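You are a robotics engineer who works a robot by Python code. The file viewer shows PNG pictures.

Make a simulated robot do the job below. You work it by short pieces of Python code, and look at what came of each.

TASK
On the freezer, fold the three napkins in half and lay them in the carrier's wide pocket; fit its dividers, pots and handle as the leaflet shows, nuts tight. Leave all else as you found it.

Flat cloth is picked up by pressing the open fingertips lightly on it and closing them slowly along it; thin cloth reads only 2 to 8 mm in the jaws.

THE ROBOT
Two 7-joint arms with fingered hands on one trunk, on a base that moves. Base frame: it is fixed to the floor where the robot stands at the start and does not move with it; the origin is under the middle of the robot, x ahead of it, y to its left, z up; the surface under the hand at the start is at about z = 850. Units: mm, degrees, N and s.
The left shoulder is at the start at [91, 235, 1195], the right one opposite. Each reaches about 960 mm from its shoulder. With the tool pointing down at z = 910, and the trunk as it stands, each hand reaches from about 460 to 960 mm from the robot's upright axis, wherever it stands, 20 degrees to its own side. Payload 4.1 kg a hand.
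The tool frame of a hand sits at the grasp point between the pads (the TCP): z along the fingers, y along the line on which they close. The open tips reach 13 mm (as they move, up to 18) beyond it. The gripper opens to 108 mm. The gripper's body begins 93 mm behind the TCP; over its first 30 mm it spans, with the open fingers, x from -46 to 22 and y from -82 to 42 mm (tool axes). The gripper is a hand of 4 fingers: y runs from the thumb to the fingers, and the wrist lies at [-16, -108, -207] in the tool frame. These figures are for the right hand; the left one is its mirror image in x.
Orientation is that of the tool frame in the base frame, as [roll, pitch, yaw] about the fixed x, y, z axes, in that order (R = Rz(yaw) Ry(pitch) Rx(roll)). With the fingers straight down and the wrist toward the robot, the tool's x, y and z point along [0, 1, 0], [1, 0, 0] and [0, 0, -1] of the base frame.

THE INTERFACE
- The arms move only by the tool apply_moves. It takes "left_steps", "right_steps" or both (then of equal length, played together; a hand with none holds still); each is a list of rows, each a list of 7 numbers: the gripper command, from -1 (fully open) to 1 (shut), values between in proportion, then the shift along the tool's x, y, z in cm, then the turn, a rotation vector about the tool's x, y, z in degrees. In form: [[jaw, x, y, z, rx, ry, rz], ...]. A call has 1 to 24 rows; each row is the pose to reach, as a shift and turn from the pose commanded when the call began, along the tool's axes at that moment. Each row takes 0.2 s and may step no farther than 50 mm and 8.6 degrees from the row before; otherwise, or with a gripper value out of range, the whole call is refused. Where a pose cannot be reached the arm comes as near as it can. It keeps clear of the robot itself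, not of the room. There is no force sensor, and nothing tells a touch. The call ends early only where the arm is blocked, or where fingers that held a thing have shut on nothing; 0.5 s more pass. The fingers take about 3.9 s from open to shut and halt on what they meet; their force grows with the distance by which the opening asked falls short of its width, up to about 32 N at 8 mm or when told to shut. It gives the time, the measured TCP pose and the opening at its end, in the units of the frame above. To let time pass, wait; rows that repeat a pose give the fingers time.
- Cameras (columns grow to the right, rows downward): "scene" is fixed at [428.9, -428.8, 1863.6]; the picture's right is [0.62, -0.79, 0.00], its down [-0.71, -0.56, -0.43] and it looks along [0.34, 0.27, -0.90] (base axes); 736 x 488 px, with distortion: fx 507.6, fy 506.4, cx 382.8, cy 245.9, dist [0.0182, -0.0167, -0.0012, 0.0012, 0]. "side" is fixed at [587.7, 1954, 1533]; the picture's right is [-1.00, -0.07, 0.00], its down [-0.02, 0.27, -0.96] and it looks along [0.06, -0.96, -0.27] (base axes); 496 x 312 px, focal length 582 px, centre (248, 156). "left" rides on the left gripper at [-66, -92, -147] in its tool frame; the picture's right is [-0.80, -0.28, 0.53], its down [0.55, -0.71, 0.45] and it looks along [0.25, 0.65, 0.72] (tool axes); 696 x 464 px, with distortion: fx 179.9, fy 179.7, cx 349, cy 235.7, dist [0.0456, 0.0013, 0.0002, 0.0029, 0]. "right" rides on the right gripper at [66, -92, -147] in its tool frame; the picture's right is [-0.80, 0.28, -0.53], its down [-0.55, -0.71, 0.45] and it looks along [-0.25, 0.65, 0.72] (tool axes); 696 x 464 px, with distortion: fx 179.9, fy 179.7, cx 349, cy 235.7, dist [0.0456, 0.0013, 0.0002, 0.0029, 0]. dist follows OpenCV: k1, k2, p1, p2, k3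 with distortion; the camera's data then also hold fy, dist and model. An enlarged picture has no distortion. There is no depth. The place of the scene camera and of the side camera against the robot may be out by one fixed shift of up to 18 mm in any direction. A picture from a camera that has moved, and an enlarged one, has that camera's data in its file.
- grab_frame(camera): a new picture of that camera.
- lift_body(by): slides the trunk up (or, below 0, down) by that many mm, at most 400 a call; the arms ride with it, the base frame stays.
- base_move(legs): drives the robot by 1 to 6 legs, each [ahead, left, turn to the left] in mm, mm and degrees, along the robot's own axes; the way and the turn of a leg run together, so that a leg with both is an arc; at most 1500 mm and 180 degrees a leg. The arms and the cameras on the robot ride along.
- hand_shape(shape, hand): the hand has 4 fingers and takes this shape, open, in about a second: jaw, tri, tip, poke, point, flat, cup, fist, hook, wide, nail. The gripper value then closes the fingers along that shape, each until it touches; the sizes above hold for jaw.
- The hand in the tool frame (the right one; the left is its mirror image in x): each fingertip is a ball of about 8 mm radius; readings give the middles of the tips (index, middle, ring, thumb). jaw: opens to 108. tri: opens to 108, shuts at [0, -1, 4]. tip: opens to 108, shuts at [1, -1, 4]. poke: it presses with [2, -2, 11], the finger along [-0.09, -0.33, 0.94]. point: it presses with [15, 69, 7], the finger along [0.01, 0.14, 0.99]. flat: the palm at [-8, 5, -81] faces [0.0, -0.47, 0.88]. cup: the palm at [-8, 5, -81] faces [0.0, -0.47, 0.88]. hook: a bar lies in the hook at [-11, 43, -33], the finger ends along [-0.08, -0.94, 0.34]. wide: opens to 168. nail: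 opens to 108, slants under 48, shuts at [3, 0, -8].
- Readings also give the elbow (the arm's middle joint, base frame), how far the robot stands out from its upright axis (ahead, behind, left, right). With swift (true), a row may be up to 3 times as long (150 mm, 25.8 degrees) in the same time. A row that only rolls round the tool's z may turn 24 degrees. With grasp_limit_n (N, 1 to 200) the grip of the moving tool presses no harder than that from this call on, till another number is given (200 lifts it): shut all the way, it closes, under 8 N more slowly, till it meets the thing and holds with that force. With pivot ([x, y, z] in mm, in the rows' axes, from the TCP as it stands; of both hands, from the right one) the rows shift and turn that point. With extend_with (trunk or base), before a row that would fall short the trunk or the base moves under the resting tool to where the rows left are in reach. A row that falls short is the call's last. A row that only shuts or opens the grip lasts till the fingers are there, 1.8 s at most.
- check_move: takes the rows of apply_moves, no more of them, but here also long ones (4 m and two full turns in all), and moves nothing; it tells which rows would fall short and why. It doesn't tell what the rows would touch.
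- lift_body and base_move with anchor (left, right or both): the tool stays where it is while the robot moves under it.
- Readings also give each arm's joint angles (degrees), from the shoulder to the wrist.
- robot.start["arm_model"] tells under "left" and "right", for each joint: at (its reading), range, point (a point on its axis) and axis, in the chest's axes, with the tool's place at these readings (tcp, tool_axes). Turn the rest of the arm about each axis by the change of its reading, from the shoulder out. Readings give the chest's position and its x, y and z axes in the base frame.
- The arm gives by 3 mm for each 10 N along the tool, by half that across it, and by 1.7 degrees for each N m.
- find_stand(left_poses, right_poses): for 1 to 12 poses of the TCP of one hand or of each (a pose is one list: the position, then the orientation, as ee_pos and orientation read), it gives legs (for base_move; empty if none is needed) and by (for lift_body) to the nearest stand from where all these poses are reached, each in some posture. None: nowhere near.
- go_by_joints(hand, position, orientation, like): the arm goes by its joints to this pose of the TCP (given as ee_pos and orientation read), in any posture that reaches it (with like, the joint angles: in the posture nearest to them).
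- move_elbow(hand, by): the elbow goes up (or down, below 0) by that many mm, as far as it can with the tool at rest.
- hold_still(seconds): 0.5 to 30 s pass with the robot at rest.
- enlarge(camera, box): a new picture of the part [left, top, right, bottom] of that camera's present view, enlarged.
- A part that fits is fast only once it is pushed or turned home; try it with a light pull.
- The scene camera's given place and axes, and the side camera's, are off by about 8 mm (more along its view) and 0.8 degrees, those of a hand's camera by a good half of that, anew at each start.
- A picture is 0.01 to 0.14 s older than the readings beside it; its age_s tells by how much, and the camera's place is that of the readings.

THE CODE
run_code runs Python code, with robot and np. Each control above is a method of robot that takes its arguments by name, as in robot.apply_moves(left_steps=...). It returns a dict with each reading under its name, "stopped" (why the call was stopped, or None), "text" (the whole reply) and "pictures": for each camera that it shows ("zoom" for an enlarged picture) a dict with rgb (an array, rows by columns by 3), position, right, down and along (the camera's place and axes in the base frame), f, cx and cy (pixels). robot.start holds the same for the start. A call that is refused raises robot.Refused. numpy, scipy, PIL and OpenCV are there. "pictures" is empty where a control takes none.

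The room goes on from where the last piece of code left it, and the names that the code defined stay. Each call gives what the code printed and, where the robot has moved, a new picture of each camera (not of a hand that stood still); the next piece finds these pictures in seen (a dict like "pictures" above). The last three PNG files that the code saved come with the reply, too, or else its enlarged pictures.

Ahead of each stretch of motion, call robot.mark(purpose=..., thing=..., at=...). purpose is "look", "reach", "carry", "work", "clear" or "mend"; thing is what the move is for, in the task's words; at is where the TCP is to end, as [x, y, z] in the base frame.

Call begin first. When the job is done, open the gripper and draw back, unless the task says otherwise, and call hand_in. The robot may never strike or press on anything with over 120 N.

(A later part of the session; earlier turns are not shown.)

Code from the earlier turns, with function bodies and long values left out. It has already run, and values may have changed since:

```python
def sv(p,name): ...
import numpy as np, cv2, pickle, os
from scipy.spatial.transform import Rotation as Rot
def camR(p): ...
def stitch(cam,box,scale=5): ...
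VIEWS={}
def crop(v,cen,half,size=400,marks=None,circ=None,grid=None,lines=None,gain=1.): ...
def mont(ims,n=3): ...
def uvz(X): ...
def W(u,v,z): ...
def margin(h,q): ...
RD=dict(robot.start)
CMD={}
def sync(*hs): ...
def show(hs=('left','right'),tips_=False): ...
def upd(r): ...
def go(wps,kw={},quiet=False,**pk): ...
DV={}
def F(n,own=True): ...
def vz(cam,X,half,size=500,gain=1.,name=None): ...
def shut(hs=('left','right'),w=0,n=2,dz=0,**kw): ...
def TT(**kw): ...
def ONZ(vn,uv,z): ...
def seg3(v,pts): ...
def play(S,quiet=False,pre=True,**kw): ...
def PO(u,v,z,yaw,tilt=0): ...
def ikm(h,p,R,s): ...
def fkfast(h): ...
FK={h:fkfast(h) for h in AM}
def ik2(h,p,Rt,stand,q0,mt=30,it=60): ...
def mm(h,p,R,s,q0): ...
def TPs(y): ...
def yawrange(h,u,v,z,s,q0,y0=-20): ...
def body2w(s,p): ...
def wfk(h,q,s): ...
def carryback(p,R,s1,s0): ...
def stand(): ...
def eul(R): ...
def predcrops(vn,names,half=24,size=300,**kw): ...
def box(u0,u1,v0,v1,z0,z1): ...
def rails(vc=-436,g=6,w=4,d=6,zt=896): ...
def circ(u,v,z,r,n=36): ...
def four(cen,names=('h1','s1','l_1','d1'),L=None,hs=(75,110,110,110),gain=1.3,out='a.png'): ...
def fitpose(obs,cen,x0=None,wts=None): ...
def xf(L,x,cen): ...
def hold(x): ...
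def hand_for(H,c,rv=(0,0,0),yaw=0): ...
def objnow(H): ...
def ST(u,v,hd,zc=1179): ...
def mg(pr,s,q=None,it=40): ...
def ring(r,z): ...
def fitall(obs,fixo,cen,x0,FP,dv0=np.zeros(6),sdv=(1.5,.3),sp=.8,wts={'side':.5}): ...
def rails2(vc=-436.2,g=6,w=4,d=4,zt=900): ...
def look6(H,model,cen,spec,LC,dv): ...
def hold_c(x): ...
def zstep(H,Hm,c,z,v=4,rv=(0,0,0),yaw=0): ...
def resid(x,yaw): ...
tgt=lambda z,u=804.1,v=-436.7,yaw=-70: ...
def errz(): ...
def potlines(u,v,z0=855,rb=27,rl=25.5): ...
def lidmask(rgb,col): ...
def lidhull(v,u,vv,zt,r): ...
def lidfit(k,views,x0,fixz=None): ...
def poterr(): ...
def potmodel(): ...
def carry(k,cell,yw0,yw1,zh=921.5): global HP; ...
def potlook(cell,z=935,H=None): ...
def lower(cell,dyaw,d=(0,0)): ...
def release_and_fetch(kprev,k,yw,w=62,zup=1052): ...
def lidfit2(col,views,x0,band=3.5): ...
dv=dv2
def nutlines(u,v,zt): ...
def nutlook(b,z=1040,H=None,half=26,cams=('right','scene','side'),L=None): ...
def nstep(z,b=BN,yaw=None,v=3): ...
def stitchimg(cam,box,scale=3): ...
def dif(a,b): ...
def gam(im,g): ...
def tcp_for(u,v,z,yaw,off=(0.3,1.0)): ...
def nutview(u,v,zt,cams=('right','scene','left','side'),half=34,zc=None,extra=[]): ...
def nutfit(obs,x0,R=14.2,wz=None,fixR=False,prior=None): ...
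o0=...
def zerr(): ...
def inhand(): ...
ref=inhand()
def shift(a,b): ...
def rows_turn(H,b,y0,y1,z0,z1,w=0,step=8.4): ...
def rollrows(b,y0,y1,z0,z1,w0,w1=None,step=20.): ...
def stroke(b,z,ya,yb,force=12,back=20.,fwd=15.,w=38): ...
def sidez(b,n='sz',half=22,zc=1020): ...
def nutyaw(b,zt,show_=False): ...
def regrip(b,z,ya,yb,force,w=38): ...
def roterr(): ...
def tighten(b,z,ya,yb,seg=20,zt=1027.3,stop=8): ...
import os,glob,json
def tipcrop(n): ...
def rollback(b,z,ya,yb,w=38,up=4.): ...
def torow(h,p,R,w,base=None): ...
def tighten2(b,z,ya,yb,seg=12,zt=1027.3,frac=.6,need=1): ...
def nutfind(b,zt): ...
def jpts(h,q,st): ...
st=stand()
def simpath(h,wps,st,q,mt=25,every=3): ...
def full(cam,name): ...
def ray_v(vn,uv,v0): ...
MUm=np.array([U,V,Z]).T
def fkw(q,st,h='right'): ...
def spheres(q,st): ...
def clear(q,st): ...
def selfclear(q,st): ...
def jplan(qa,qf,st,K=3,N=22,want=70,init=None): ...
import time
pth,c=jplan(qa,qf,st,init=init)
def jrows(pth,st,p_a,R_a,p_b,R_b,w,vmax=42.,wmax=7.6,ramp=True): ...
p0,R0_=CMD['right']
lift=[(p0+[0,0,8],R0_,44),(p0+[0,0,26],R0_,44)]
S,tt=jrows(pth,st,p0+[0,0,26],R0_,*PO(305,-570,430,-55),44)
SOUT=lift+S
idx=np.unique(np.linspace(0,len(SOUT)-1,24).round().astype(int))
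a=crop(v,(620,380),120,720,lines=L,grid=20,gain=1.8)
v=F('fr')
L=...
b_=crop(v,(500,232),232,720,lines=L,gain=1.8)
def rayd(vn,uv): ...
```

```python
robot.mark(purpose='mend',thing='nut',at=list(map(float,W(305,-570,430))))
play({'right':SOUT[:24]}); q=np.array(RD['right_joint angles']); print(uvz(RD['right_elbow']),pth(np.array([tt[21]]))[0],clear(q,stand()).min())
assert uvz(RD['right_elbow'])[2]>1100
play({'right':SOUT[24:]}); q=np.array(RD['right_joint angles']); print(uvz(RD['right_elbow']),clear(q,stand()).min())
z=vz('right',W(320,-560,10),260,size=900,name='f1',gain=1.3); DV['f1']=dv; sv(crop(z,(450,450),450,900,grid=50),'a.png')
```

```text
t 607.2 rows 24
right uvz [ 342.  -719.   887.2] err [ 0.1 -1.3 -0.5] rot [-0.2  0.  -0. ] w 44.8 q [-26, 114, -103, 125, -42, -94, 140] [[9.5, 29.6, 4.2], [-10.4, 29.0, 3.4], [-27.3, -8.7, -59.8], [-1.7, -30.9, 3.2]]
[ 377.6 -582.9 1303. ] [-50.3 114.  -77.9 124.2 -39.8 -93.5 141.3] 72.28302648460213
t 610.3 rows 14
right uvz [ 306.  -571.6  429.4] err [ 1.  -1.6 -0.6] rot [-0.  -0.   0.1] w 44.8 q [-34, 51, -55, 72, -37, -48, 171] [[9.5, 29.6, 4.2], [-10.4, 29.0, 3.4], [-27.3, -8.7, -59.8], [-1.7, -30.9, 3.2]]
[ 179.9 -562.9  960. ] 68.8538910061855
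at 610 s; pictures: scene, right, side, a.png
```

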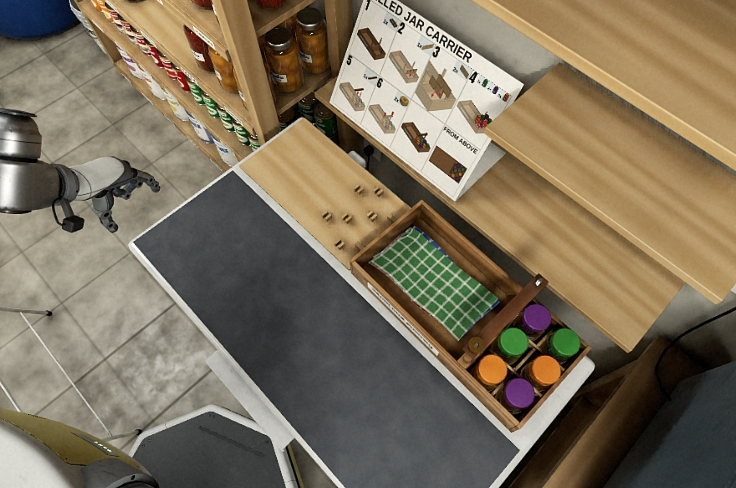

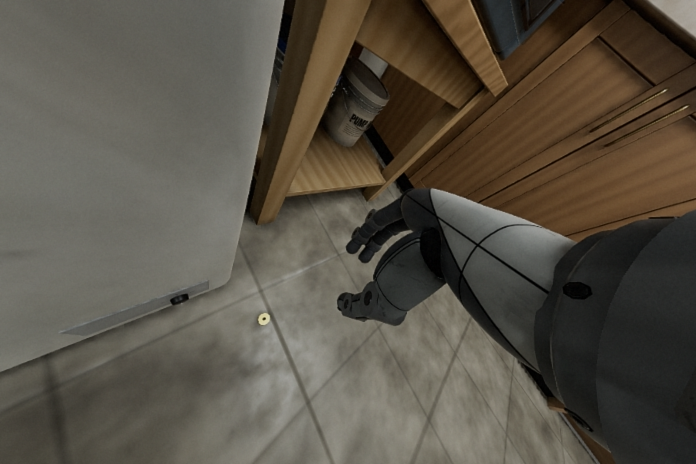

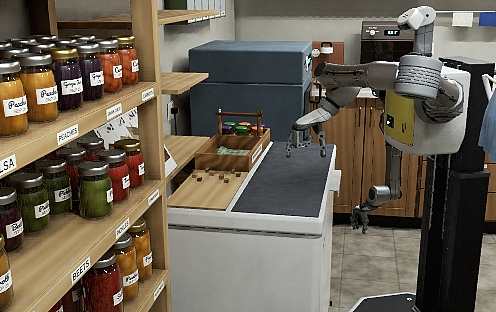

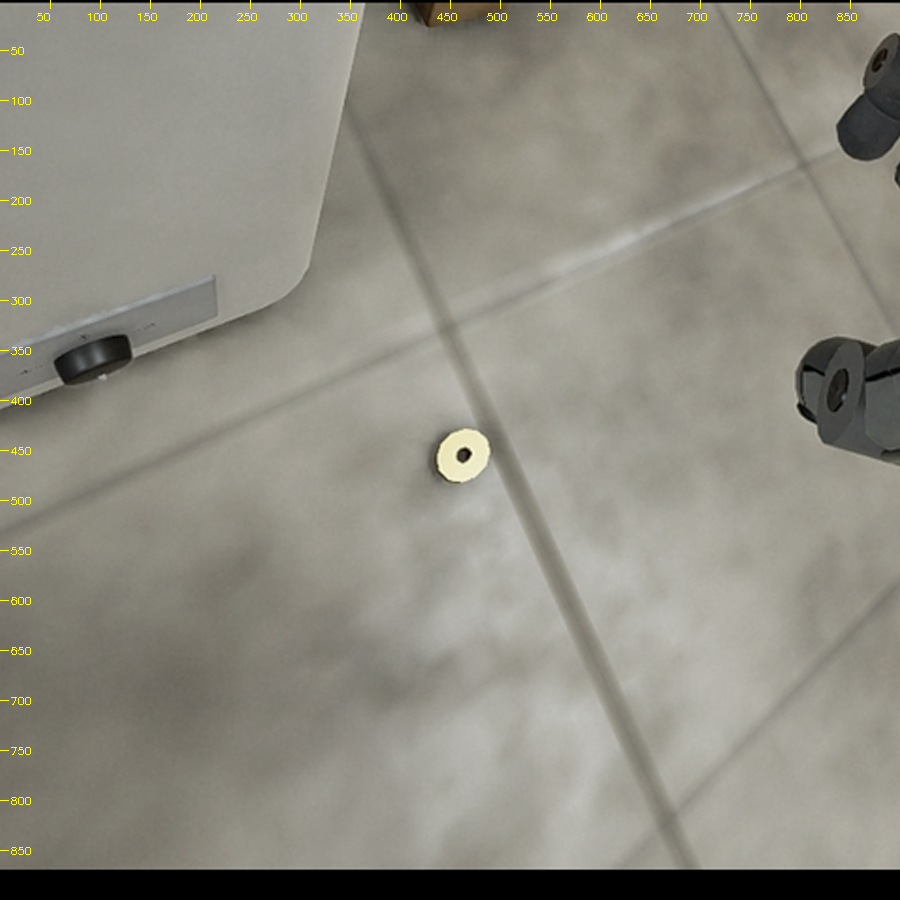

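```python
X=ONZ('f1',(463,456),15); print(X)
z=vz('right',W(*X),32,size=800,name='f2',gain=1.0); DV['f2']=dv; v=F('f2')
a=crop(v,(400,400),400,800,grid=50); b_=crop(v,(400,400),400,800,lines=[seg3(v,l) for l in nutlines(X[0],X[1],15)])
sv(np.hstack([a,b_]),'a.png')
ims=[]
for i,(cam,Xc) in enumerate([('scene',(747,-341,1022)),('side',(747,-341,1022)),('scene',(917,-347,1022)),('side',(917,-347,1022))]):
    n='y%d'%i; vz(cam,W(*Xc),25,size=600,name=n,gain=1.5); DV[n]=None; ims.append(crop(F(n),(300,300),300,600,grid=50))
sv(mont(ims,2),'b.png')
```

```text
[ 315.8 -561.8   15. ]
at 610 s; pictures: a.png, b.png
```

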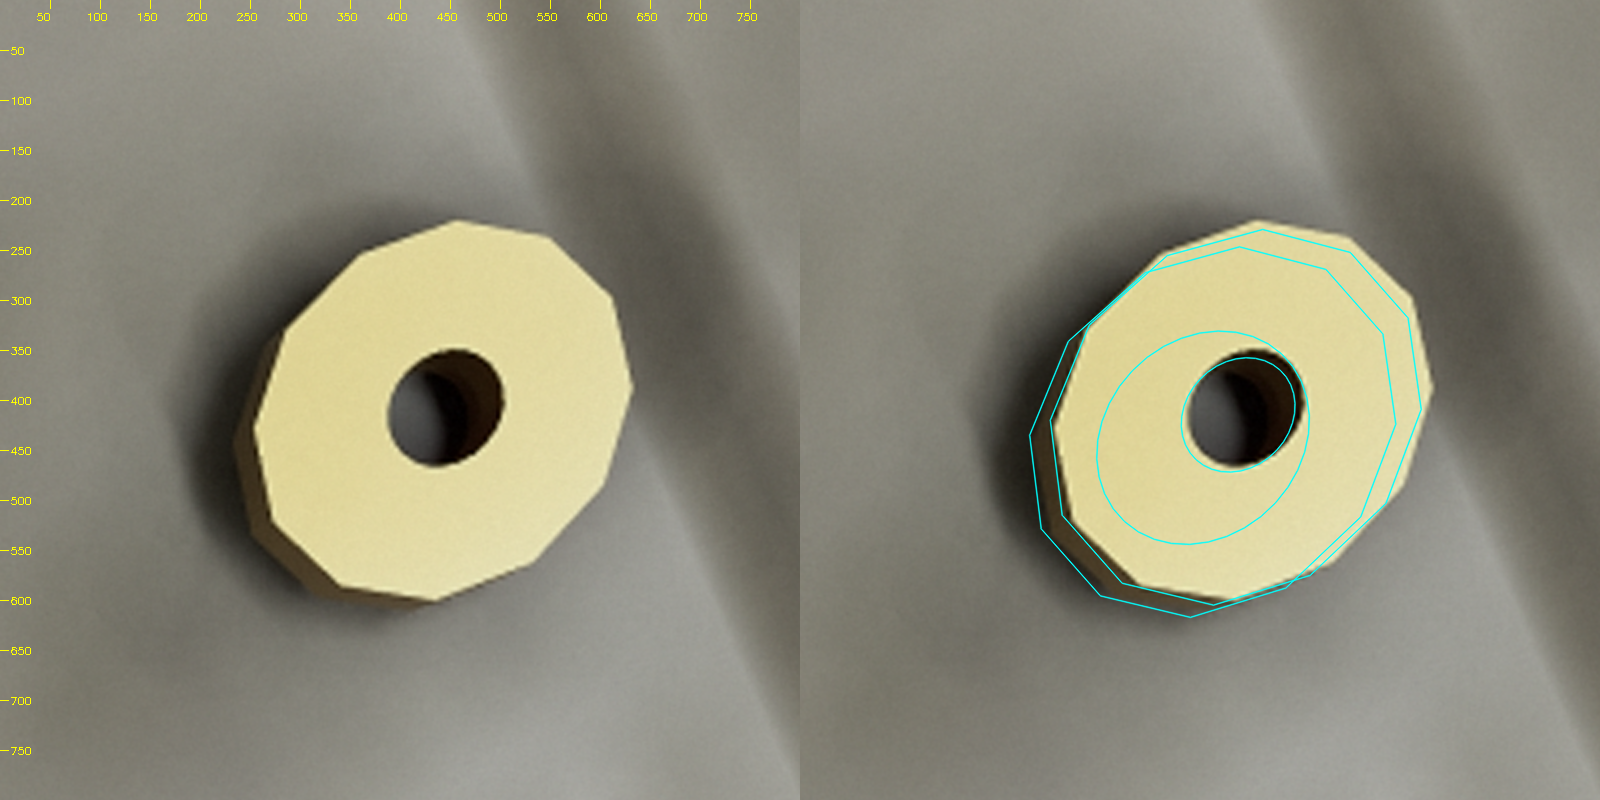

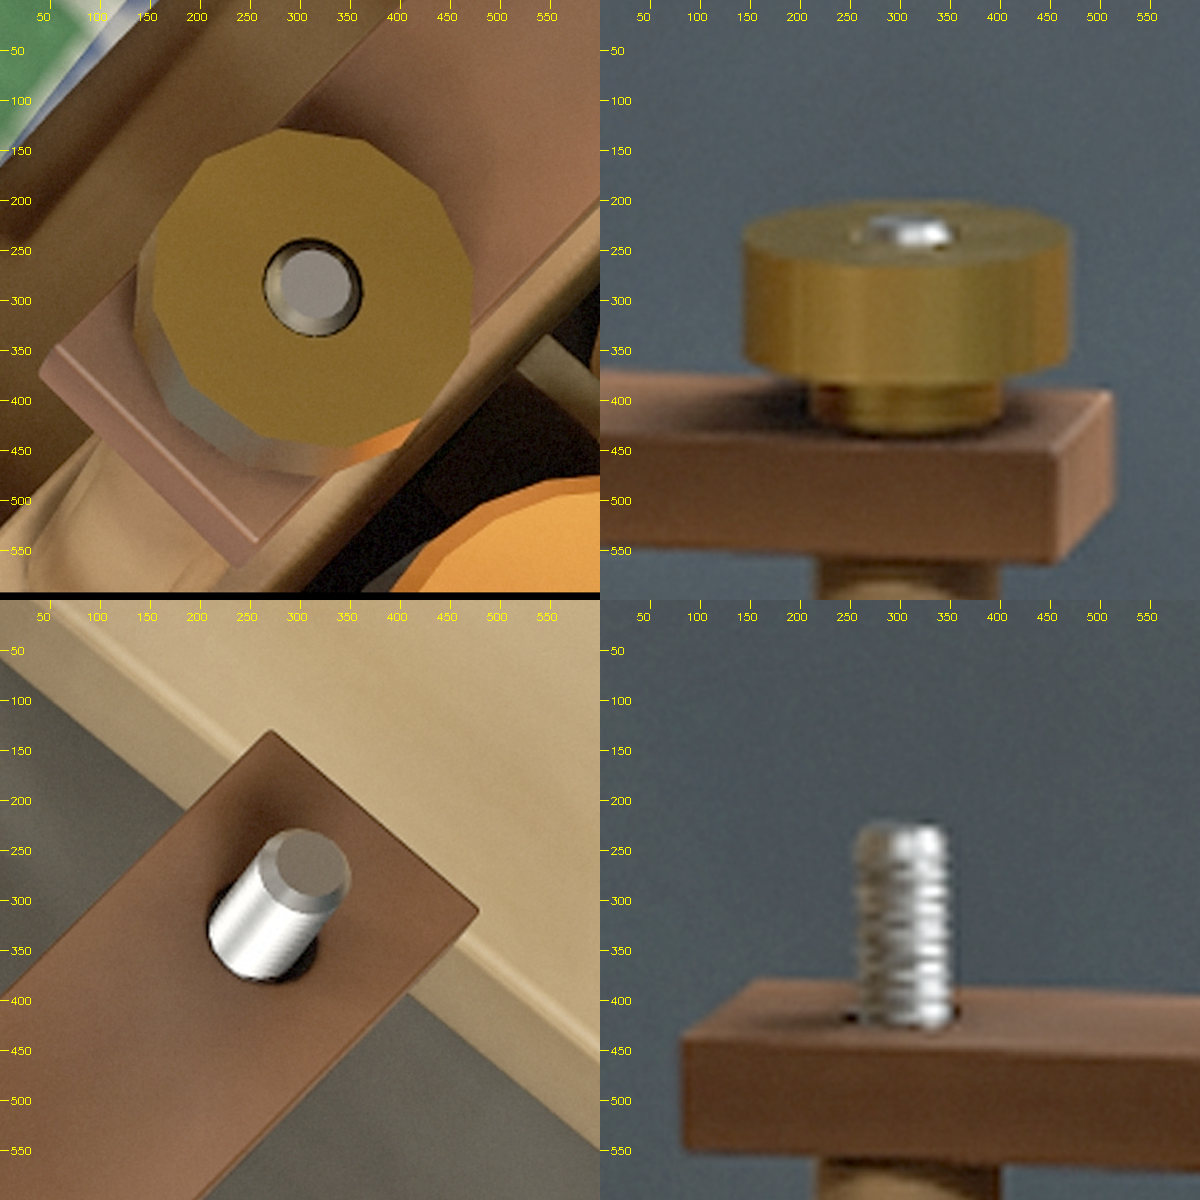

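```python
print(TT(y0=(317,284),y1=(309,229)),TT(y2=(307,262),y3=(301,223)),ONZ('y2',(307,262),1028.6),ONZ('y0',(317,284),1028.6))
NFL=ONZ('f2',(446,408),15); print(NFL)
full('scene','fs'); full('side','fd')
print('feet',ONZ('fs',(50,313),10),ONZ('fs',(140,432),10))
z=stitch('side',[400,0,496,200],6); z['cam']='side'; VIEWS['rk']=z; sv(z,'a.png')
fs=sorted(glob.glob('pics/*_right.png'),key=lambda s:int(os.path.basename(s).split('_')[0])); print(len(fs),fs[-30:])
print([ (k,uvz(v['position']).round(),(MUm.T@v['along']).round(1)) for k,v in VIEWS.items() if v.get('cam') in('left','right') and v['rgb'].shape[:2]==(464,696)])
```

```text
(array([ 746.7, -341.4, 1028.1]), [0.4, 0.4]) (array([ 916.5, -345.5, 1028.9]), [0.1, 0.1]) [ 916.8 -345.5 1028.6] [ 746.9 -341.4 1028.6]
[ 315.9 -562.5   15. ]
feet [ 36.6 920.9  10. ] [ 34.8 322.   10. ]
357 ['pics/1889_right.png', 'pics/1894_right.png', 'pics/1896_right.png', 'pics/1899_right.png', 'pics/1902_right.png', 'pics/1906_right.png', 'pics/1910_right.png', 'pics/1914_right.png', 'pics/1918_right.png', 'pics/1922_right.png', 'pics/1923_right.png', 'pics/1926_right.png', 'pics/1929_right.png', 'pics/1932_right.png', 'pics/1936_right.png', 'pics/1938_right.png', 'pics/1941_right.png', 'pics/1944_right.png', 'pics/1947_right.png', 'pics/1951_right.png', 'pics/1952_right.png', 'pics/1955_right.png', 'pics/1957_right.png', 'pics/1961_right.png', 'pics/1965_right.png', 'pics/1966_right.png', 'pics/1970_right.png', 'pics/1975_right.png', 'pics/1977_right.png', 'pics/1978_right.png']
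[('bl', array([ 389.,  213., 1177.]), array([ 0.6,  0.4, -0.7])), ('fr', array([ 719., -226., 1176.]), array([ 0.3, -0.6, -0.7]))]
at 610 s; pictures: a.png
```

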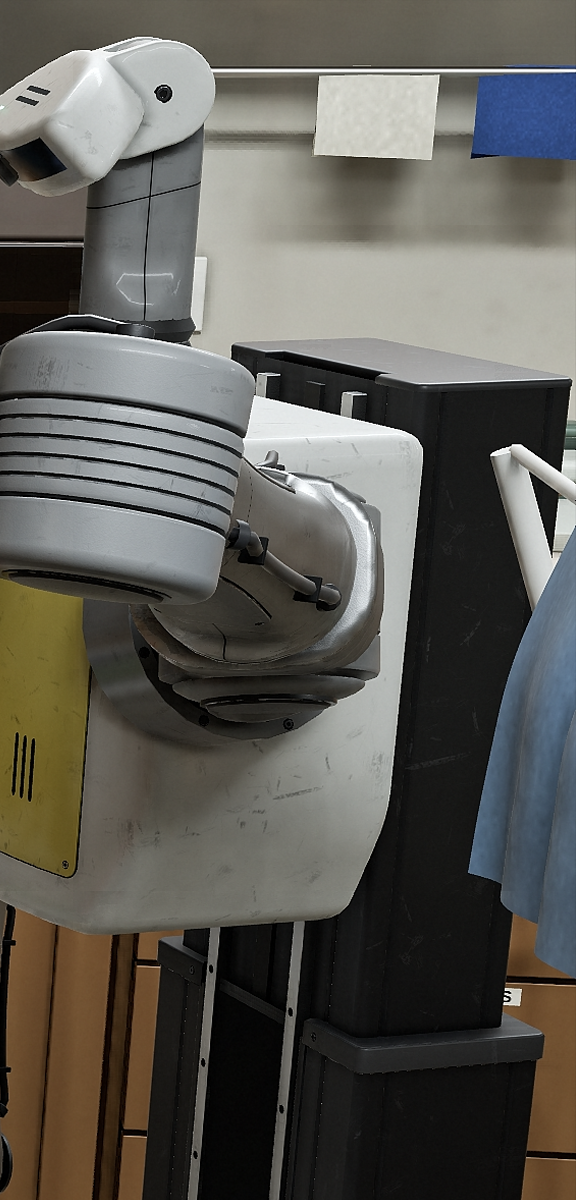

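```python
for uv in ((483.5,76),(478.5,145)):
    print([ray_v('fd',uv,v0).round() for v0 in (320,450,600)])
st=stand(); ql=np.array(RD['left_joint angles'],float); q=ql.copy()
for D in (0,100,200,280,350):
    st2=(*st[:3],st[3]-D); q,e=ik2('left',*CMD['left'],st2,q,mt=25,it=30); print(D,q.round(),jpts('left',q,st2)[1:6].round().tolist())
```

```text
[array([   7.,  320., 1283.]), array([  34.,  450., 1302.]), array([  64.,  600., 1323.])]
[array([   1.,  320., 1087.]), array([  28.,  450., 1121.]), array([  58.,  600., 1159.])]
0 [  95.   71.  -80.  128. -110.   70. -106.] [[81.0, 202.0, 1195.0], [110.0, 308.0, 1229.0], [207.0, 547.0, 1308.0], [295.0, 481.0, 1303.0], [386.0, 276.0, 1237.0]]
100 [ 104.   74.  -75.  122.  -96.   74. -115.] [[81.0, 201.0, 1099.0], [103.0, 305.0, 1142.0], [183.0, 538.0, 1250.0], [274.0, 479.0, 1267.0], [385.0, 276.0, 1237.0]]
200 [ 112.   74.  -72.  113.  -85.   81. -124.] [[80.0, 199.0, 1001.0], [100.0, 301.0, 1052.0], [172.0, 525.0, 1184.0], [262.0, 474.0, 1224.0], [385.0, 276.0, 1237.0]]
280 [ 118.   73.  -70.  103.  -80.   88. -131.] [[80.0, 199.0, 923.0], [101.0, 296.0, 981.0], [174.0, 508.0, 1130.0], [258.0, 466.0, 1187.0], [385.0, 276.0, 1237.0]]
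350 [ 125.   70.  -72.   92.  -76.   93. -137.] [[79.0, 197.0, 856.0], [101.0, 289.0, 921.0], [176.0, 487.0, 1089.0], [256.0, 453.0, 1157.0], [385.0, 276.0, 1237.0]]
at 610 s; pictures: none, as the robot has not moved
```

```python
robot.mark(purpose='mend',thing='nut',at=list(map(float,W(316,-562,15))))
z0=RD['chest position'][2]
r=upd(robot.lift_body(by=-350,anchor='left')); print(r['stopped'],RD['t'],RD['chest position'],uvz(RD['left_elbow']),uvz(RD['right_elbow']))
sync(); show(('left','right'),True)
z=vz('right',W(*NFL),60,size=800,name='f1',gain=1.2); DV['f1']=dv; v=F('f1'); sv(crop(v,(400,400),400,800,grid=50,lines=[seg3(v,l) for l in nutlines(NFL[0],NFL[1],15)]),'a.png')
```

```text
None 616.1 [84.6, -62.8, 823.7] [ 181.2  488.5 1082. ] [ 180.8 -561.7  611. ]
left uvz [ 494.6  284.  1030.8] err [0. 0. 0.] rot [0. 0. 0.] w 90.4 q [123, 71, -68, 92, -78, 95, -136] [[-0.2, 52.1, 4.2], [9.3, -4.1, -51.4], [27.1, -7.3, -59.5], [5.4, -53.7, 3.6]]
right uvz [ 305.2 -571.6   80.3] err [0. 0. 0.] rot [0. 0. 0.] w 44.8 q [-34, 51, -55, 72, -37, -48, 171] [[9.5, 29.6, 4.2], [-10.4, 29.0, 3.4], [-27.3, -8.7, -59.8], [-1.7, -30.9, 3.2]]
at 616 s; pictures: scene, right, side, a.png
```

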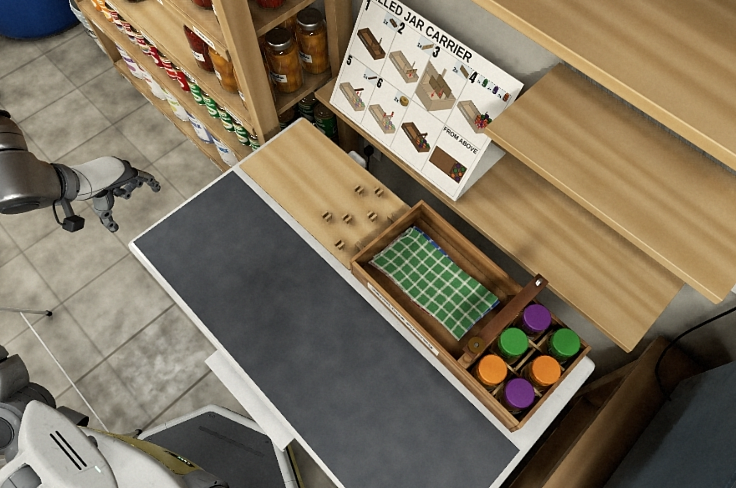

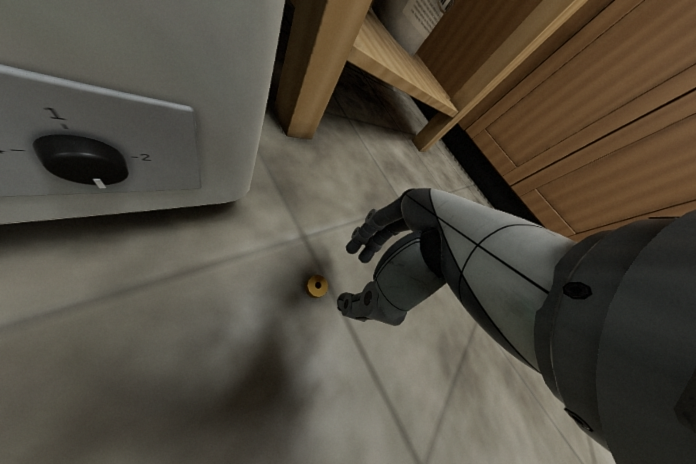

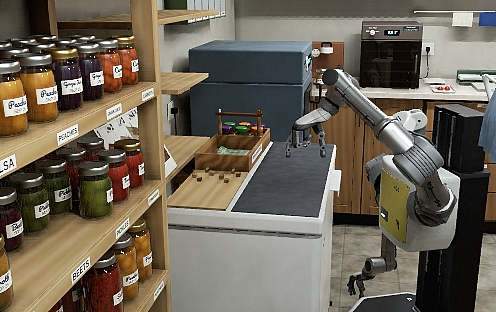

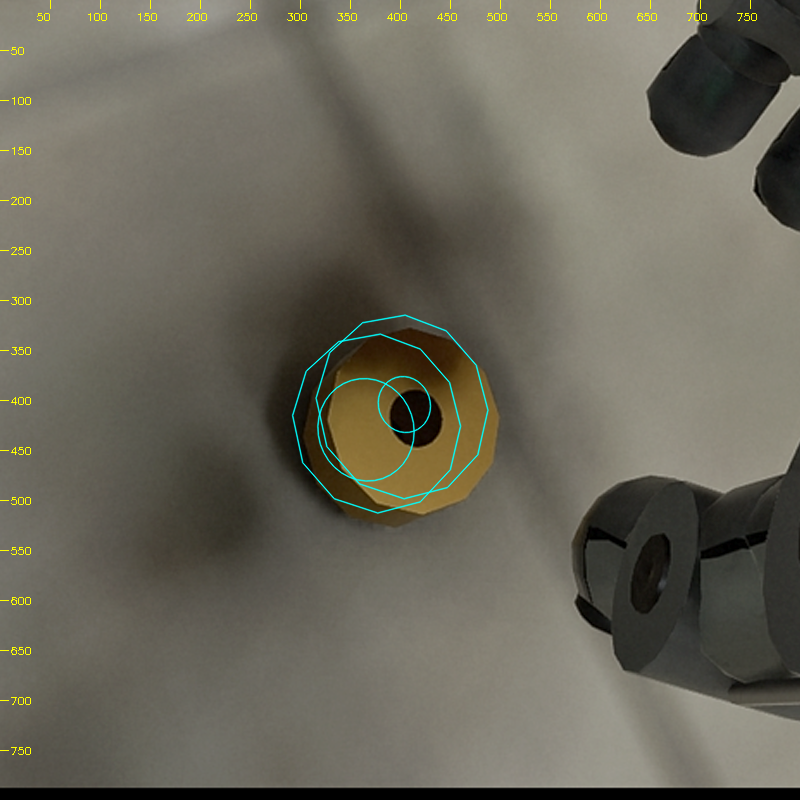

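```python
NFL=ONZ('f1',(416,418),15); print(NFL)
YP=-45
go([dict(right=(*tcp_for(NFL[0],NFL[1],36,YP,off=(0,0.5)),38),v=22)])
print(uvz(RD['right_elbow']))
z=vz('right',W(*NFL),26,size=900,name='f1',gain=1.6); DV['f1']=dv; v=F('f1'); sv(crop(v,(450,450),450,900,grid=50),'a.png')
n0,c,im=nutyaw(NFL,15); print(n0,c); sv(im,'b.png')
```

```text
[ 313.2 -563.1   15. ]
t 618.1 rows 4
right uvz [ 314.1 -562.8   35.8] err [ 1.3 -0.  -0.2] rot [-0.1 -0.1 -0.2] w 35.3 q [-33, 42, -46, 57, -56, -37, 172] [[9.2, 26.7, 4.4], [-9.6, 27.5, 5.6], [-27.3, -8.7, -59.8], [-1.6, -27.0, 3.0]]
[ 162.4 -525.6  569. ]
4.090529225383079 [ 312.9 -563.2]
at 618 s; pictures: scene, right, side, a.png, b.png
```

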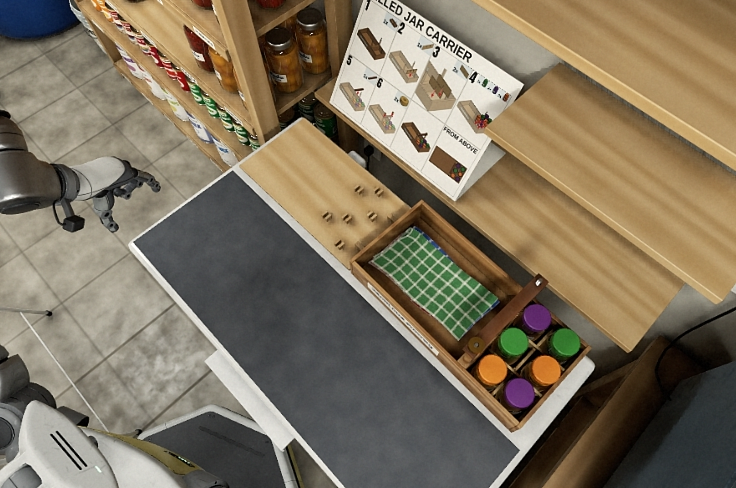

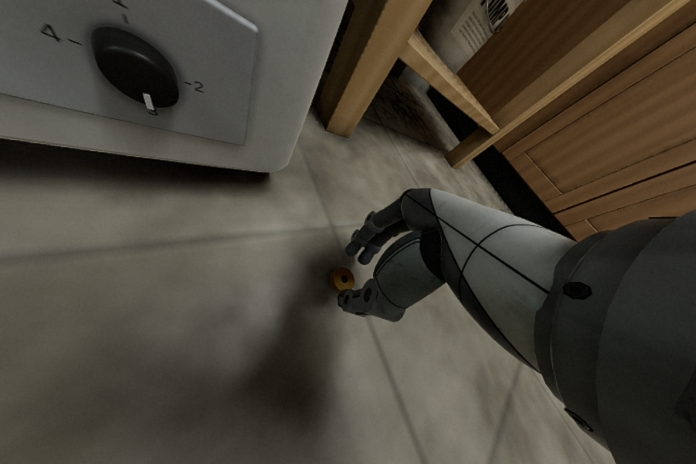

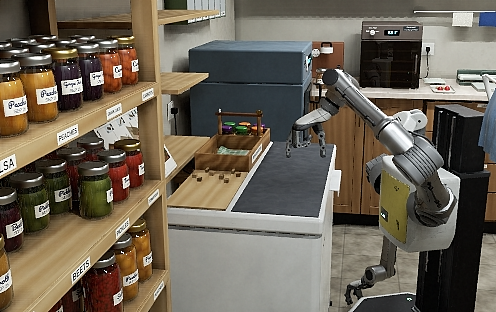

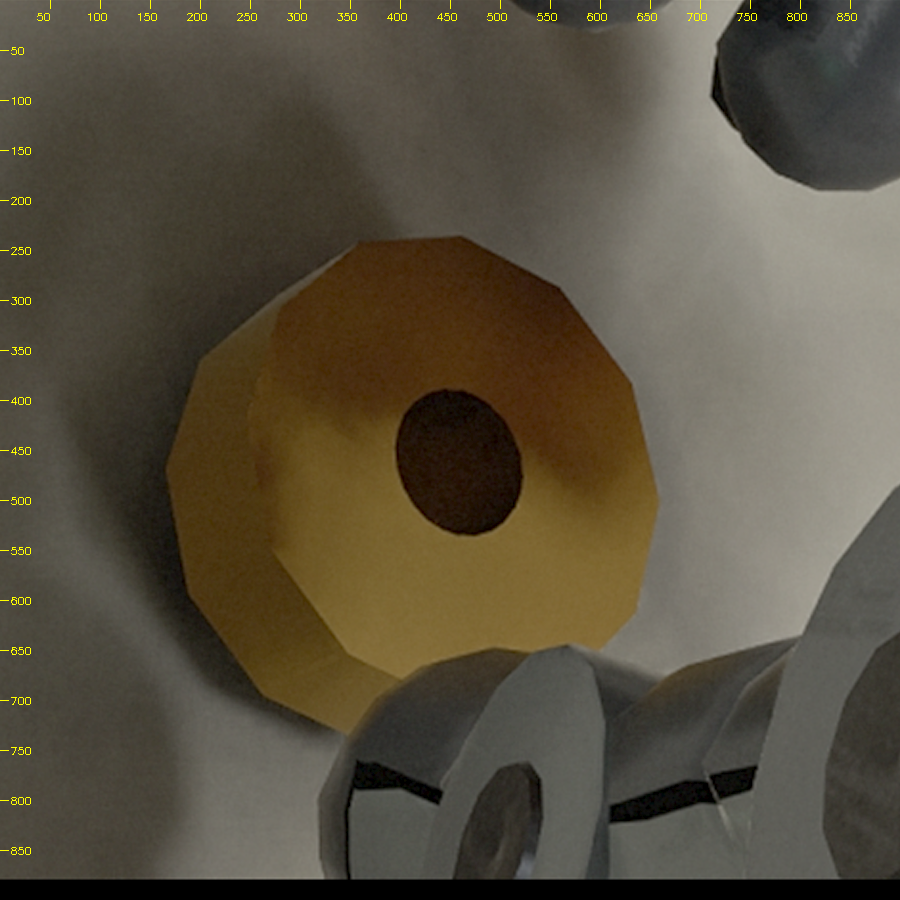

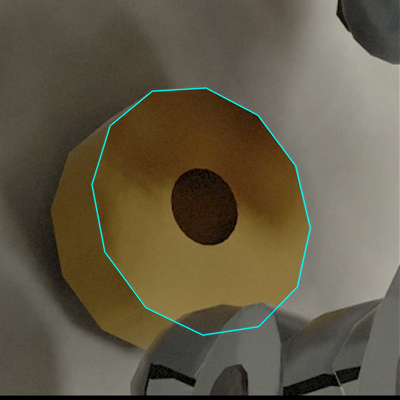

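```python
of=dict(top=[(358,242),(461,236),(560,288),(632,383),(659,500),(637,611),(347,651),(273,547)],bot=[(201,360),(166,470),(189,593),(264,696)],hole=(459,462))
np.set_printoptions(precision=2,suppress=True)
x,e=nutfit({'f1':of},np.array([313,-563,0.]),R=13.92,fixR=True); print(x,e)
print(nutfit({'k0':o0},np.array([751.5,-361,1032.2]),R=13.92,fixR=True))
e_=poterr()
if abs(x[2])<2:
    zt=15+0.5*x[2]; c=ONZ('f1',(459,462),zt)
    go([dict(right=(*tcp_for(c[0]-e_[0],c[1]-e_[1],zt+0.6,YP,off=(0,0.6)),38),v=10)])
    r=shut(('right',),n=2,grasp_limit_n=8)
    n0,c,im=nutyaw(NFL,15); print(n0,c); sv(np.hstack([cv2.resize(im,(460,460)),gam(inhand(),1.8),gam(ref,1.5)]),'b.png')
```

```text
[ 312.93 -563.5    -0.3     0.06    0.28    4.23   13.92] 0.052635423567771754
(array([ 751.74, -361.44, 1032.44,    0.48,   -1.12,    8.73,   13.92]), np.float64(0.07054842157843799))
t 619.4 rows 4
right uvz [ 312.7  -562.86   14.5 ] err [ 1.45  0.06 -0.95] rot [-0.14  0.   -0.1 ] w 35.3 q [-34, 34, -31, 48, -70, -28, 172] [[9.2, 26.7, 4.4], [-9.6, 27.5, 5.6], [-27.3, -8.7, -59.8], [-1.6, -27.0, 3.0]]
t 621.1 rows 2
right uvz [ 312.73 -563.06   14.8 ] err [ 1.47 -0.14 -0.65] rot [-0.07 -0.07 -0.2 ] w 17.5 q [-34, 34, -31, 48, -70, -29, 172] [[9.9, 16.5, 4.8], [-10.5, 16.0, 3.9], [-26.8, -7.0, -66.1], [-1.0, -20.4, 2.8]]
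6.273627768968758 [ 312.63 -562.27]
at 621 s; pictures: scene, right, side, b.png
```

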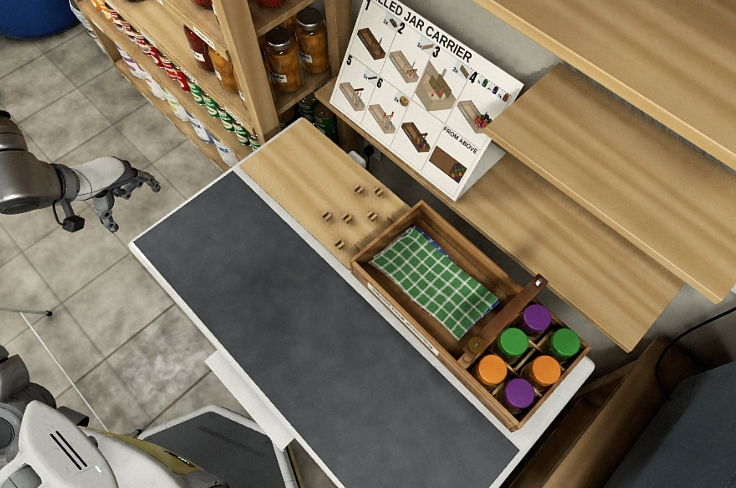

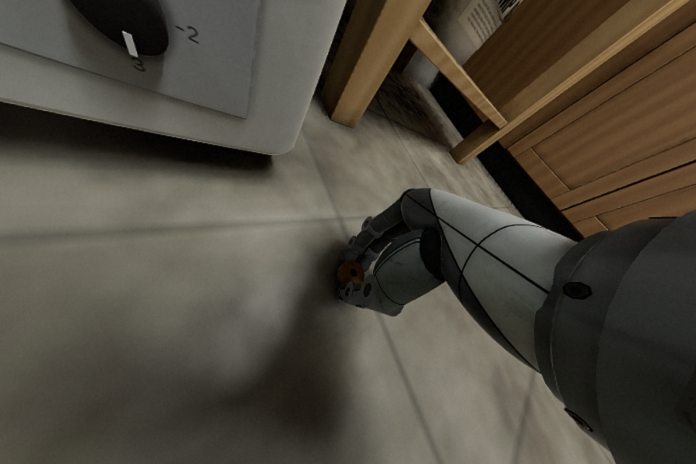

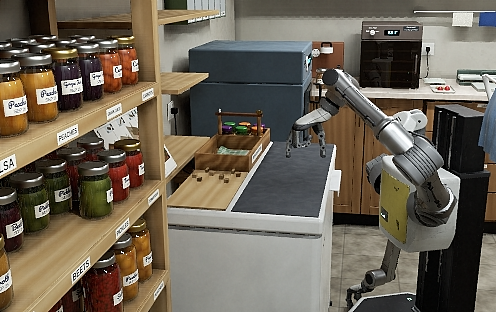

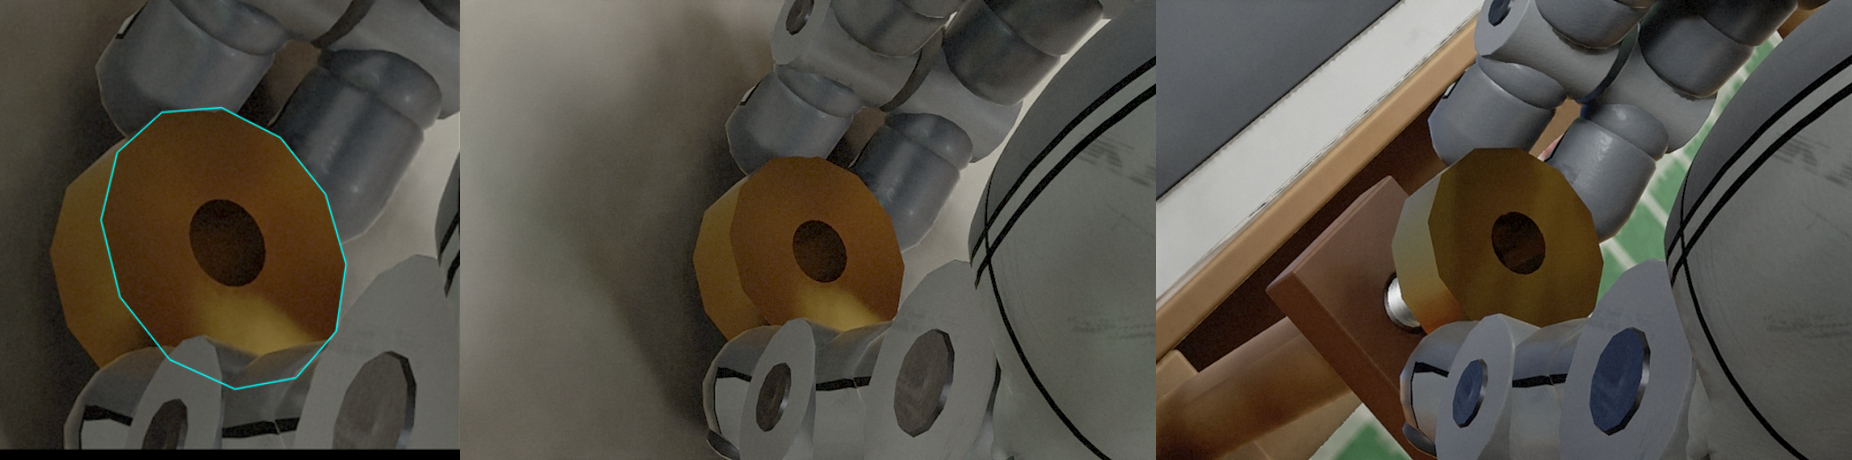

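```python
HN=hold([312.7,-562.6,-0.1,0,0,0]); print(HN[0])
BN=np.array([746.8,-341.4,1028.6]); BF=np.array([916.7,-345.5,1028.7])
robot.mark(purpose='carry',thing='nut',at=list(map(float,W(BF[0],BF[1],1047))))
p0,R0_=CMD['right']
go([dict(right=(p0+[0,0,24],R0_,0),v=9)],quiet=True)
e_=poterr(); zc=RD['chest position'][2]
r=upd(robot.lift_body(by=350,anchor='left')); print(r['stopped'],RD['t'],RD['chest position'],uvz(RD['left_elbow']),uvz(RD['right_elbow']))
sync(); show(('left','right'),True)
sv(np.hstack([gam(inhand(),1.8),gam(ref,1.5)]),'b.png')
st=stand(); np.set_printoptions(precision=0,suppress=True)
for y in (-80,-60,-30,0,30,60,80,90,100,110):
    q,e=ik2('right',*PO(BF[0],BF[1],1030,y),st,np.array([46,90,-43,93,139-0.45*(100-y),-80,-73+1.15*(100-y)]),mt=25,it=80); print(y,q,round(e,1),round(margin('right',q)),round(clear(q,st)[:,[3,5]].min()))
```

```text
[ 0.3  -0.37 14.9 ]
None 628.1 [85.1, -62.6, 1171.7] [ 201.76  545.26 1308.  ] [ 120.67 -504.37  912.  ]
left uvz [ 494.43  284.13 1029.6 ] err [0. 0. 0.] rot [0. 0. 0.] w 90.4 q [95, 72, -80, 129, -110, 69, -106] [[-0.2, 52.1, 4.2], [9.3, -4.1, -51.4], [27.1, -7.3, -59.5], [5.4, -53.7, 3.6]]
right uvz [ 312.74 -563.16  388.4 ] err [0. 0. 0.] rot [0. 0. 0.] w 17.9 q [-38, 35, -29, 56, -64, -30, 164] [[9.3, 15.1, 4.9], [-9.8, 15.2, 3.7], [-27.2, -4.8, -70.1], [-1.0, -20.4, 2.8]]
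-80 [  96.   75. -108.   84.   81.  -93.  128.] 0.0 22 -1
-60 [ 77.  81. -80.  92.  65. -94. 111.] 0.0 21 37
-30 [ 52.  84. -49.  98.  56. -84.  81.] 0.0 31 30
0 [ 46.  89. -44.  98.  67. -64.  50.] 0.0 46 26
30 [ 46.  89. -40.  89.  91. -57.   6.] 0.0 55 30
60 [ 53.  83. -39.  72. 111. -71. -38.] 0.0 44 23
80 [ 61.  76. -41.  55. 115. -87. -62.] 0.0 28 18
90 [ 69.  73. -51.  45. 119. -94. -76.] 0.0 21 9
100 [  81.   65.  -70.   24.  128. -102.  -95.] 0.4 13 -9
110 [  75.   64.  -45.   29.  108. -110.  -97.] 10.1 5 -12
at 628 s; pictures: scene, right, side, b.png
```

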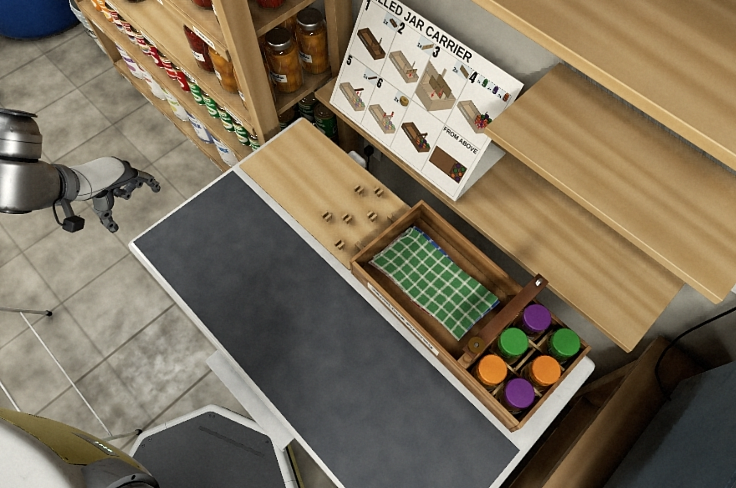

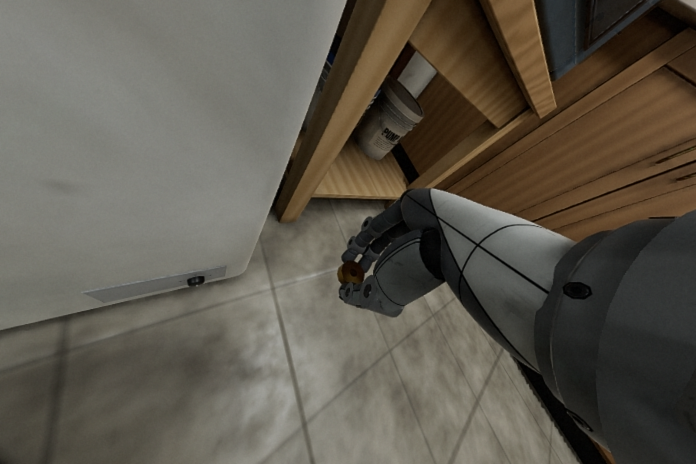

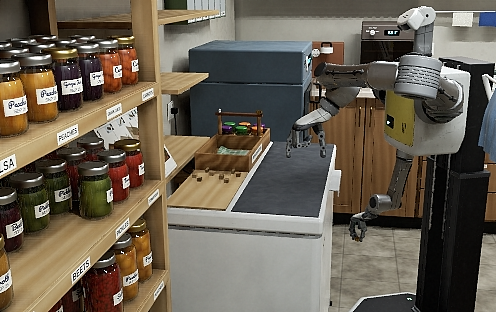

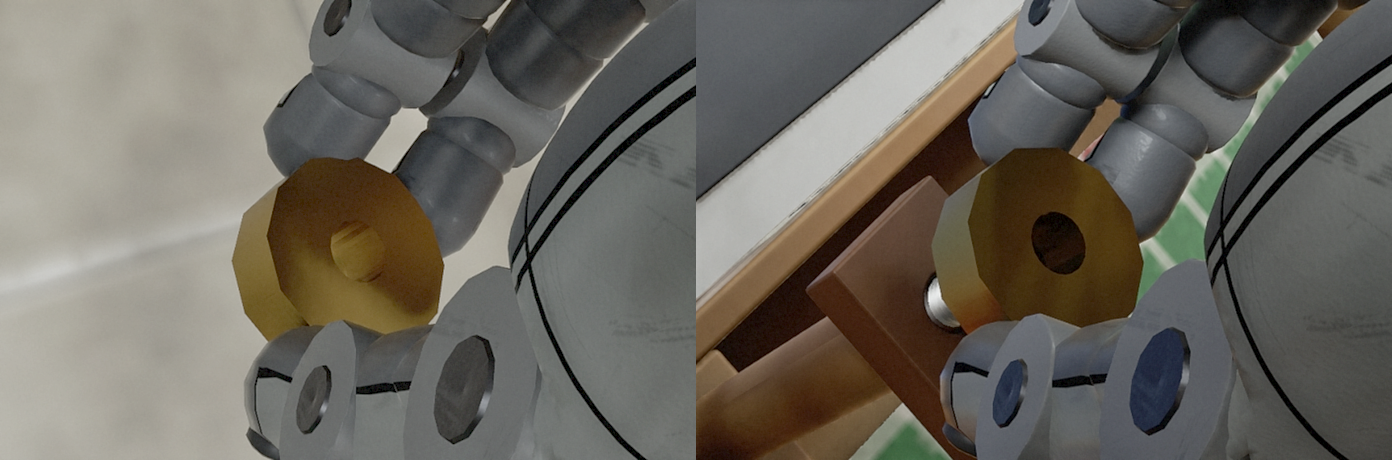

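```python
def axes(q,st):
    Rb=Rot.from_euler('z',st[2],degrees=True).as_matrix(); return np.array(FK['right'](np.array(q,float))[3])@Rb.T
print(100*MUm.T@axes([65,79,-45,86,119,-78,-44],st)[5])
SG=np.sign((MUm.T@axes([65,79,-45,86,119,-78,-44],st)[5])@[.7,-.7,0]); print(SG)
BOX=[([410,-530,-50],[960,360,850]),([725,-500,800],[955,-30,945]),([730,-362,900],[940,-322,1030]),([570,-1400,-50],[1200,-722,1235]),([450,-722,-50],[1200,-530,850]),([1015,-600,1128],[1300,-85,1154]),([960,-900,1375],[1300,400,1420]),([1000,-600,800],[1300,400,900])]
BL=np.array([b[0] for b in BOX],float); BH=np.array([b[1] for b in BOX],float)
def spheres(q,st):
    p,R,P=fkw(q,st); a5=axes(q,st)[5]*SG
    S=[(P[2]+(P[3]-P[2])*t,62) for t in(.5,1)]+[(P[4]+(P[5]-P[4])*t,50) for t in(0,.5,1)]+[(P[5]+a5*68,56),(P[6],50),(p+R@[-12,-10,-100],55),(p+R@[0,25,-30],32),(p+R@[0,-30,-30],30),(p+R@[66,-92,-147],35)]
    return np.array([s[0] for s in S])@MUm,np.array([s[1] for s in S],float)
QF={}
for y in (-70,-60,-30,0,30,60,70,80,90):
    q,e=ik2('right',*PO(BF[0],BF[1],1028,y),st,np.array([46,90,-43,93,139-0.45*(100-y),-80,-73+1.15*(100-y)]),mt=25,it=80); c=clear(q,st)[:,[3,5,6]]; QF[y]=q
    print(y,q,round(margin('right',q)),c.min(0),c.argmin(0),'housing',spheres(q,st)[0][5])
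```

```text
[ 72. -55. -42.]
1.0
-70 [ 87.  79. -95.  88.  72. -93. 120.] 22 [231.  36.  59.] [ 1 10  5] housing [ 913. -282. 1270.]
-60 [ 76.  81. -80.  92.  65. -94. 111.] 21 [205.  55.  65.] [ 1 10  5] housing [ 895. -292. 1273.]
-30 [ 52.  84. -49.  98.  56. -83.  81.] 32 [164.  58.  88.] [1 7 5] housing [ 856. -341. 1275.]
0 [ 46.  89. -44.  98.  67. -63.  50.] 46 [146.  53.  98.] [1 7 5] housing [ 850. -405. 1266.]
30 [ 46.  89. -40.  89.  90. -57.   6.] 55 [145.  46. 107.] [1 7 5] housing [ 870. -469. 1239.]
60 [ 53.  83. -39.  72. 111. -71. -38.] 44 [163.  38. 113.] [5 7 4] housing [ 906. -503. 1210.]
70 [ 57.  80. -40.  64. 114. -78. -51.] 37 [159.  35. 104.] [5 7 4] housing [ 921. -507. 1203.]
80 [ 61.  76. -41.  56. 115. -87. -63.] 28 [158.  33.  97.] [5 7 4] housing [ 936. -508. 1199.]
90 [ 69.  73. -50.  45. 119. -94. -76.] 21 [160.  21.  93.] [5 5 4] housing [ 949. -506. 1195.]
at 628 s; pictures: none, as the robot has not moved
```

```python
qs=np.array(RD['right_joint angles'],float)
OY=85-YP
pg,Rg=hand_for(HN,(BF[0]-6,BF[1]-6,1062),yaw=OY-6)
qg,e=ik2('right',pg,Rg,st,QF[80],mt=25,it=80); print(qg,e)
init=np.array([[-50,70,-50,95,-42,-62,142],[-45,118,-72,126,-30,-92,135],[5,112,-48,112,45,-85,70.]])
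t0=time.time(); pth,c=jplan(qs,qg,st,init=init,want=60,N=26); print(c,time.time()-t0)
for q in pth(np.linspace(0,1,17)):
    J=jpts('right',q,st); print(q,'tcp',J[7],'elb',J[3],'clear',round(clear(q,st).min()),round(selfclear(q,st).min()),round(margin('right',q)),'z',np.round(100*(MUm.T@fkw(q,st)[1][:,2])))
S,tt=jrows(pth,st,*CMD['right'],pg,Rg,0); print(len(S))
idx=np.unique(np.linspace(0,len(S)-1,24).round().astype(int))
print(robot.check_move(right_steps=[torow('right',*S[i]) for i in idx])['text'])
```

```text
[ 65.  78. -41.  56. 115. -90. -59.] 0.0009475501930354812
1158.516832228826 20.567671060562134
[-38.  35. -29.  56. -64. -30. 164.] tcp [ 313. -558.  389.] elb [ 120. -499.  911.] clear 59 131 8 z [   1.   -0. -100.]
[-39.  48. -38.  65. -60. -35. 149.] tcp [ 330. -604.  438.] elb [ 153. -554.  962.] clear 51 172 23 z [ -7. -20. -98.]
[-40.  61. -48.  73. -57. -39. 135.] tcp [ 330. -647.  493.] elb [ 193. -595. 1022.] clear 60 206 26 z [-11. -41. -90.]
[-41.  74. -57.  82. -54. -44. 121.] tcp [ 322. -690.  560.] elb [ 240. -619. 1091.] clear 70 233 25 z [ -9. -62. -78.]
[-41.  88. -67.  92. -53. -48. 106.] tcp [ 312. -728.  643.] elb [ 293. -624. 1165.] clear 82 248 25 z [ -1. -78. -63.]
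[-41. 103. -77. 103. -53. -52.  92.] tcp [ 309. -751.  743.] elb [ 347. -605. 1242.] clear 93 250 25 z [ 12. -87. -48.]
[-39. 116. -85. 114. -53. -56.  77.] tcp [ 325. -752.  841.] elb [ 390. -568. 1311.] clear 92 237 27 z [ 26. -90. -34.]
[-35. 127. -90. 123. -50. -59.  63.] tcp [ 367. -733.  914.] elb [ 413. -527. 1364.] clear 70 218 20 z [ 40. -89. -21.]
[-27. 133. -90. 129. -44. -62.  49.] tcp [ 436. -705.  956.] elb [ 411. -503. 1397.] clear 56 204 14 z [ 52. -85.  -7.]
[-15. 132. -84. 131. -32. -65.  36.] tcp [ 535. -673.  980.] elb [ 392. -510. 1403.] clear 56 204 13 z [ 57. -82.   8.]
[ -1. 127. -74. 129. -16. -68.  23.] tcp [ 649. -639. 1014.] elb [ 378. -535. 1380.] clear 73 215 15 z [ 51. -83.  20.]
[ 14. 119. -63. 123.   4. -71.  10.] tcp [ 750. -609. 1067.] elb [ 385. -559. 1336.] clear 64 231 21 z [ 37. -91.  19.]
[ 28. 110. -54. 114.  25. -74.  -3.] tcp [ 819. -588. 1110.] elb [ 414. -566. 1291.] clear 106 243 30 z [ 23. -97.  -1.]
[ 40. 101. -47. 102.  47. -78. -17.] tcp [ 860. -570. 1115.] elb [ 453. -555. 1257.] clear 109 247 37 z [ 12. -94. -32.]
[ 49.  93. -43.  88.  70. -82. -31.] tcp [ 885. -529. 1090.] elb [ 494. -531. 1235.] clear 66 244 33 z [  6. -76. -65.]
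[ 58.  86. -42.  72.  92. -86. -45.] tcp [ 900. -453. 1066.] elb [ 533. -498. 1222.] clear 46 235 29 z [  1. -44. -90.]
[ 65.  78. -41.  56. 115. -90. -59.] tcp [ 911. -351. 1077.] elb [ 569. -458. 1220.] clear 42 223 25 z [   0.    0. -100.]
47
right hand would fall short: row 23, 24 (row 23: joint 1, 2, 5 at its end (1 is at the shoulder); short by 26.0 mm and 9.0 degrees; another posture of the arm reaches the last pose; with extend_with the robot looks for a place from which the rows are in reach)
right fingertips at the last pose, as now bent (base frame): [[857.0, -439.0, 1073.0], [876.0, -445.0, 1074.0], [886.0, -469.0, 1149.0], [857.0, -475.0, 1075.0]]
at 628 s; pictures: scene, side
```

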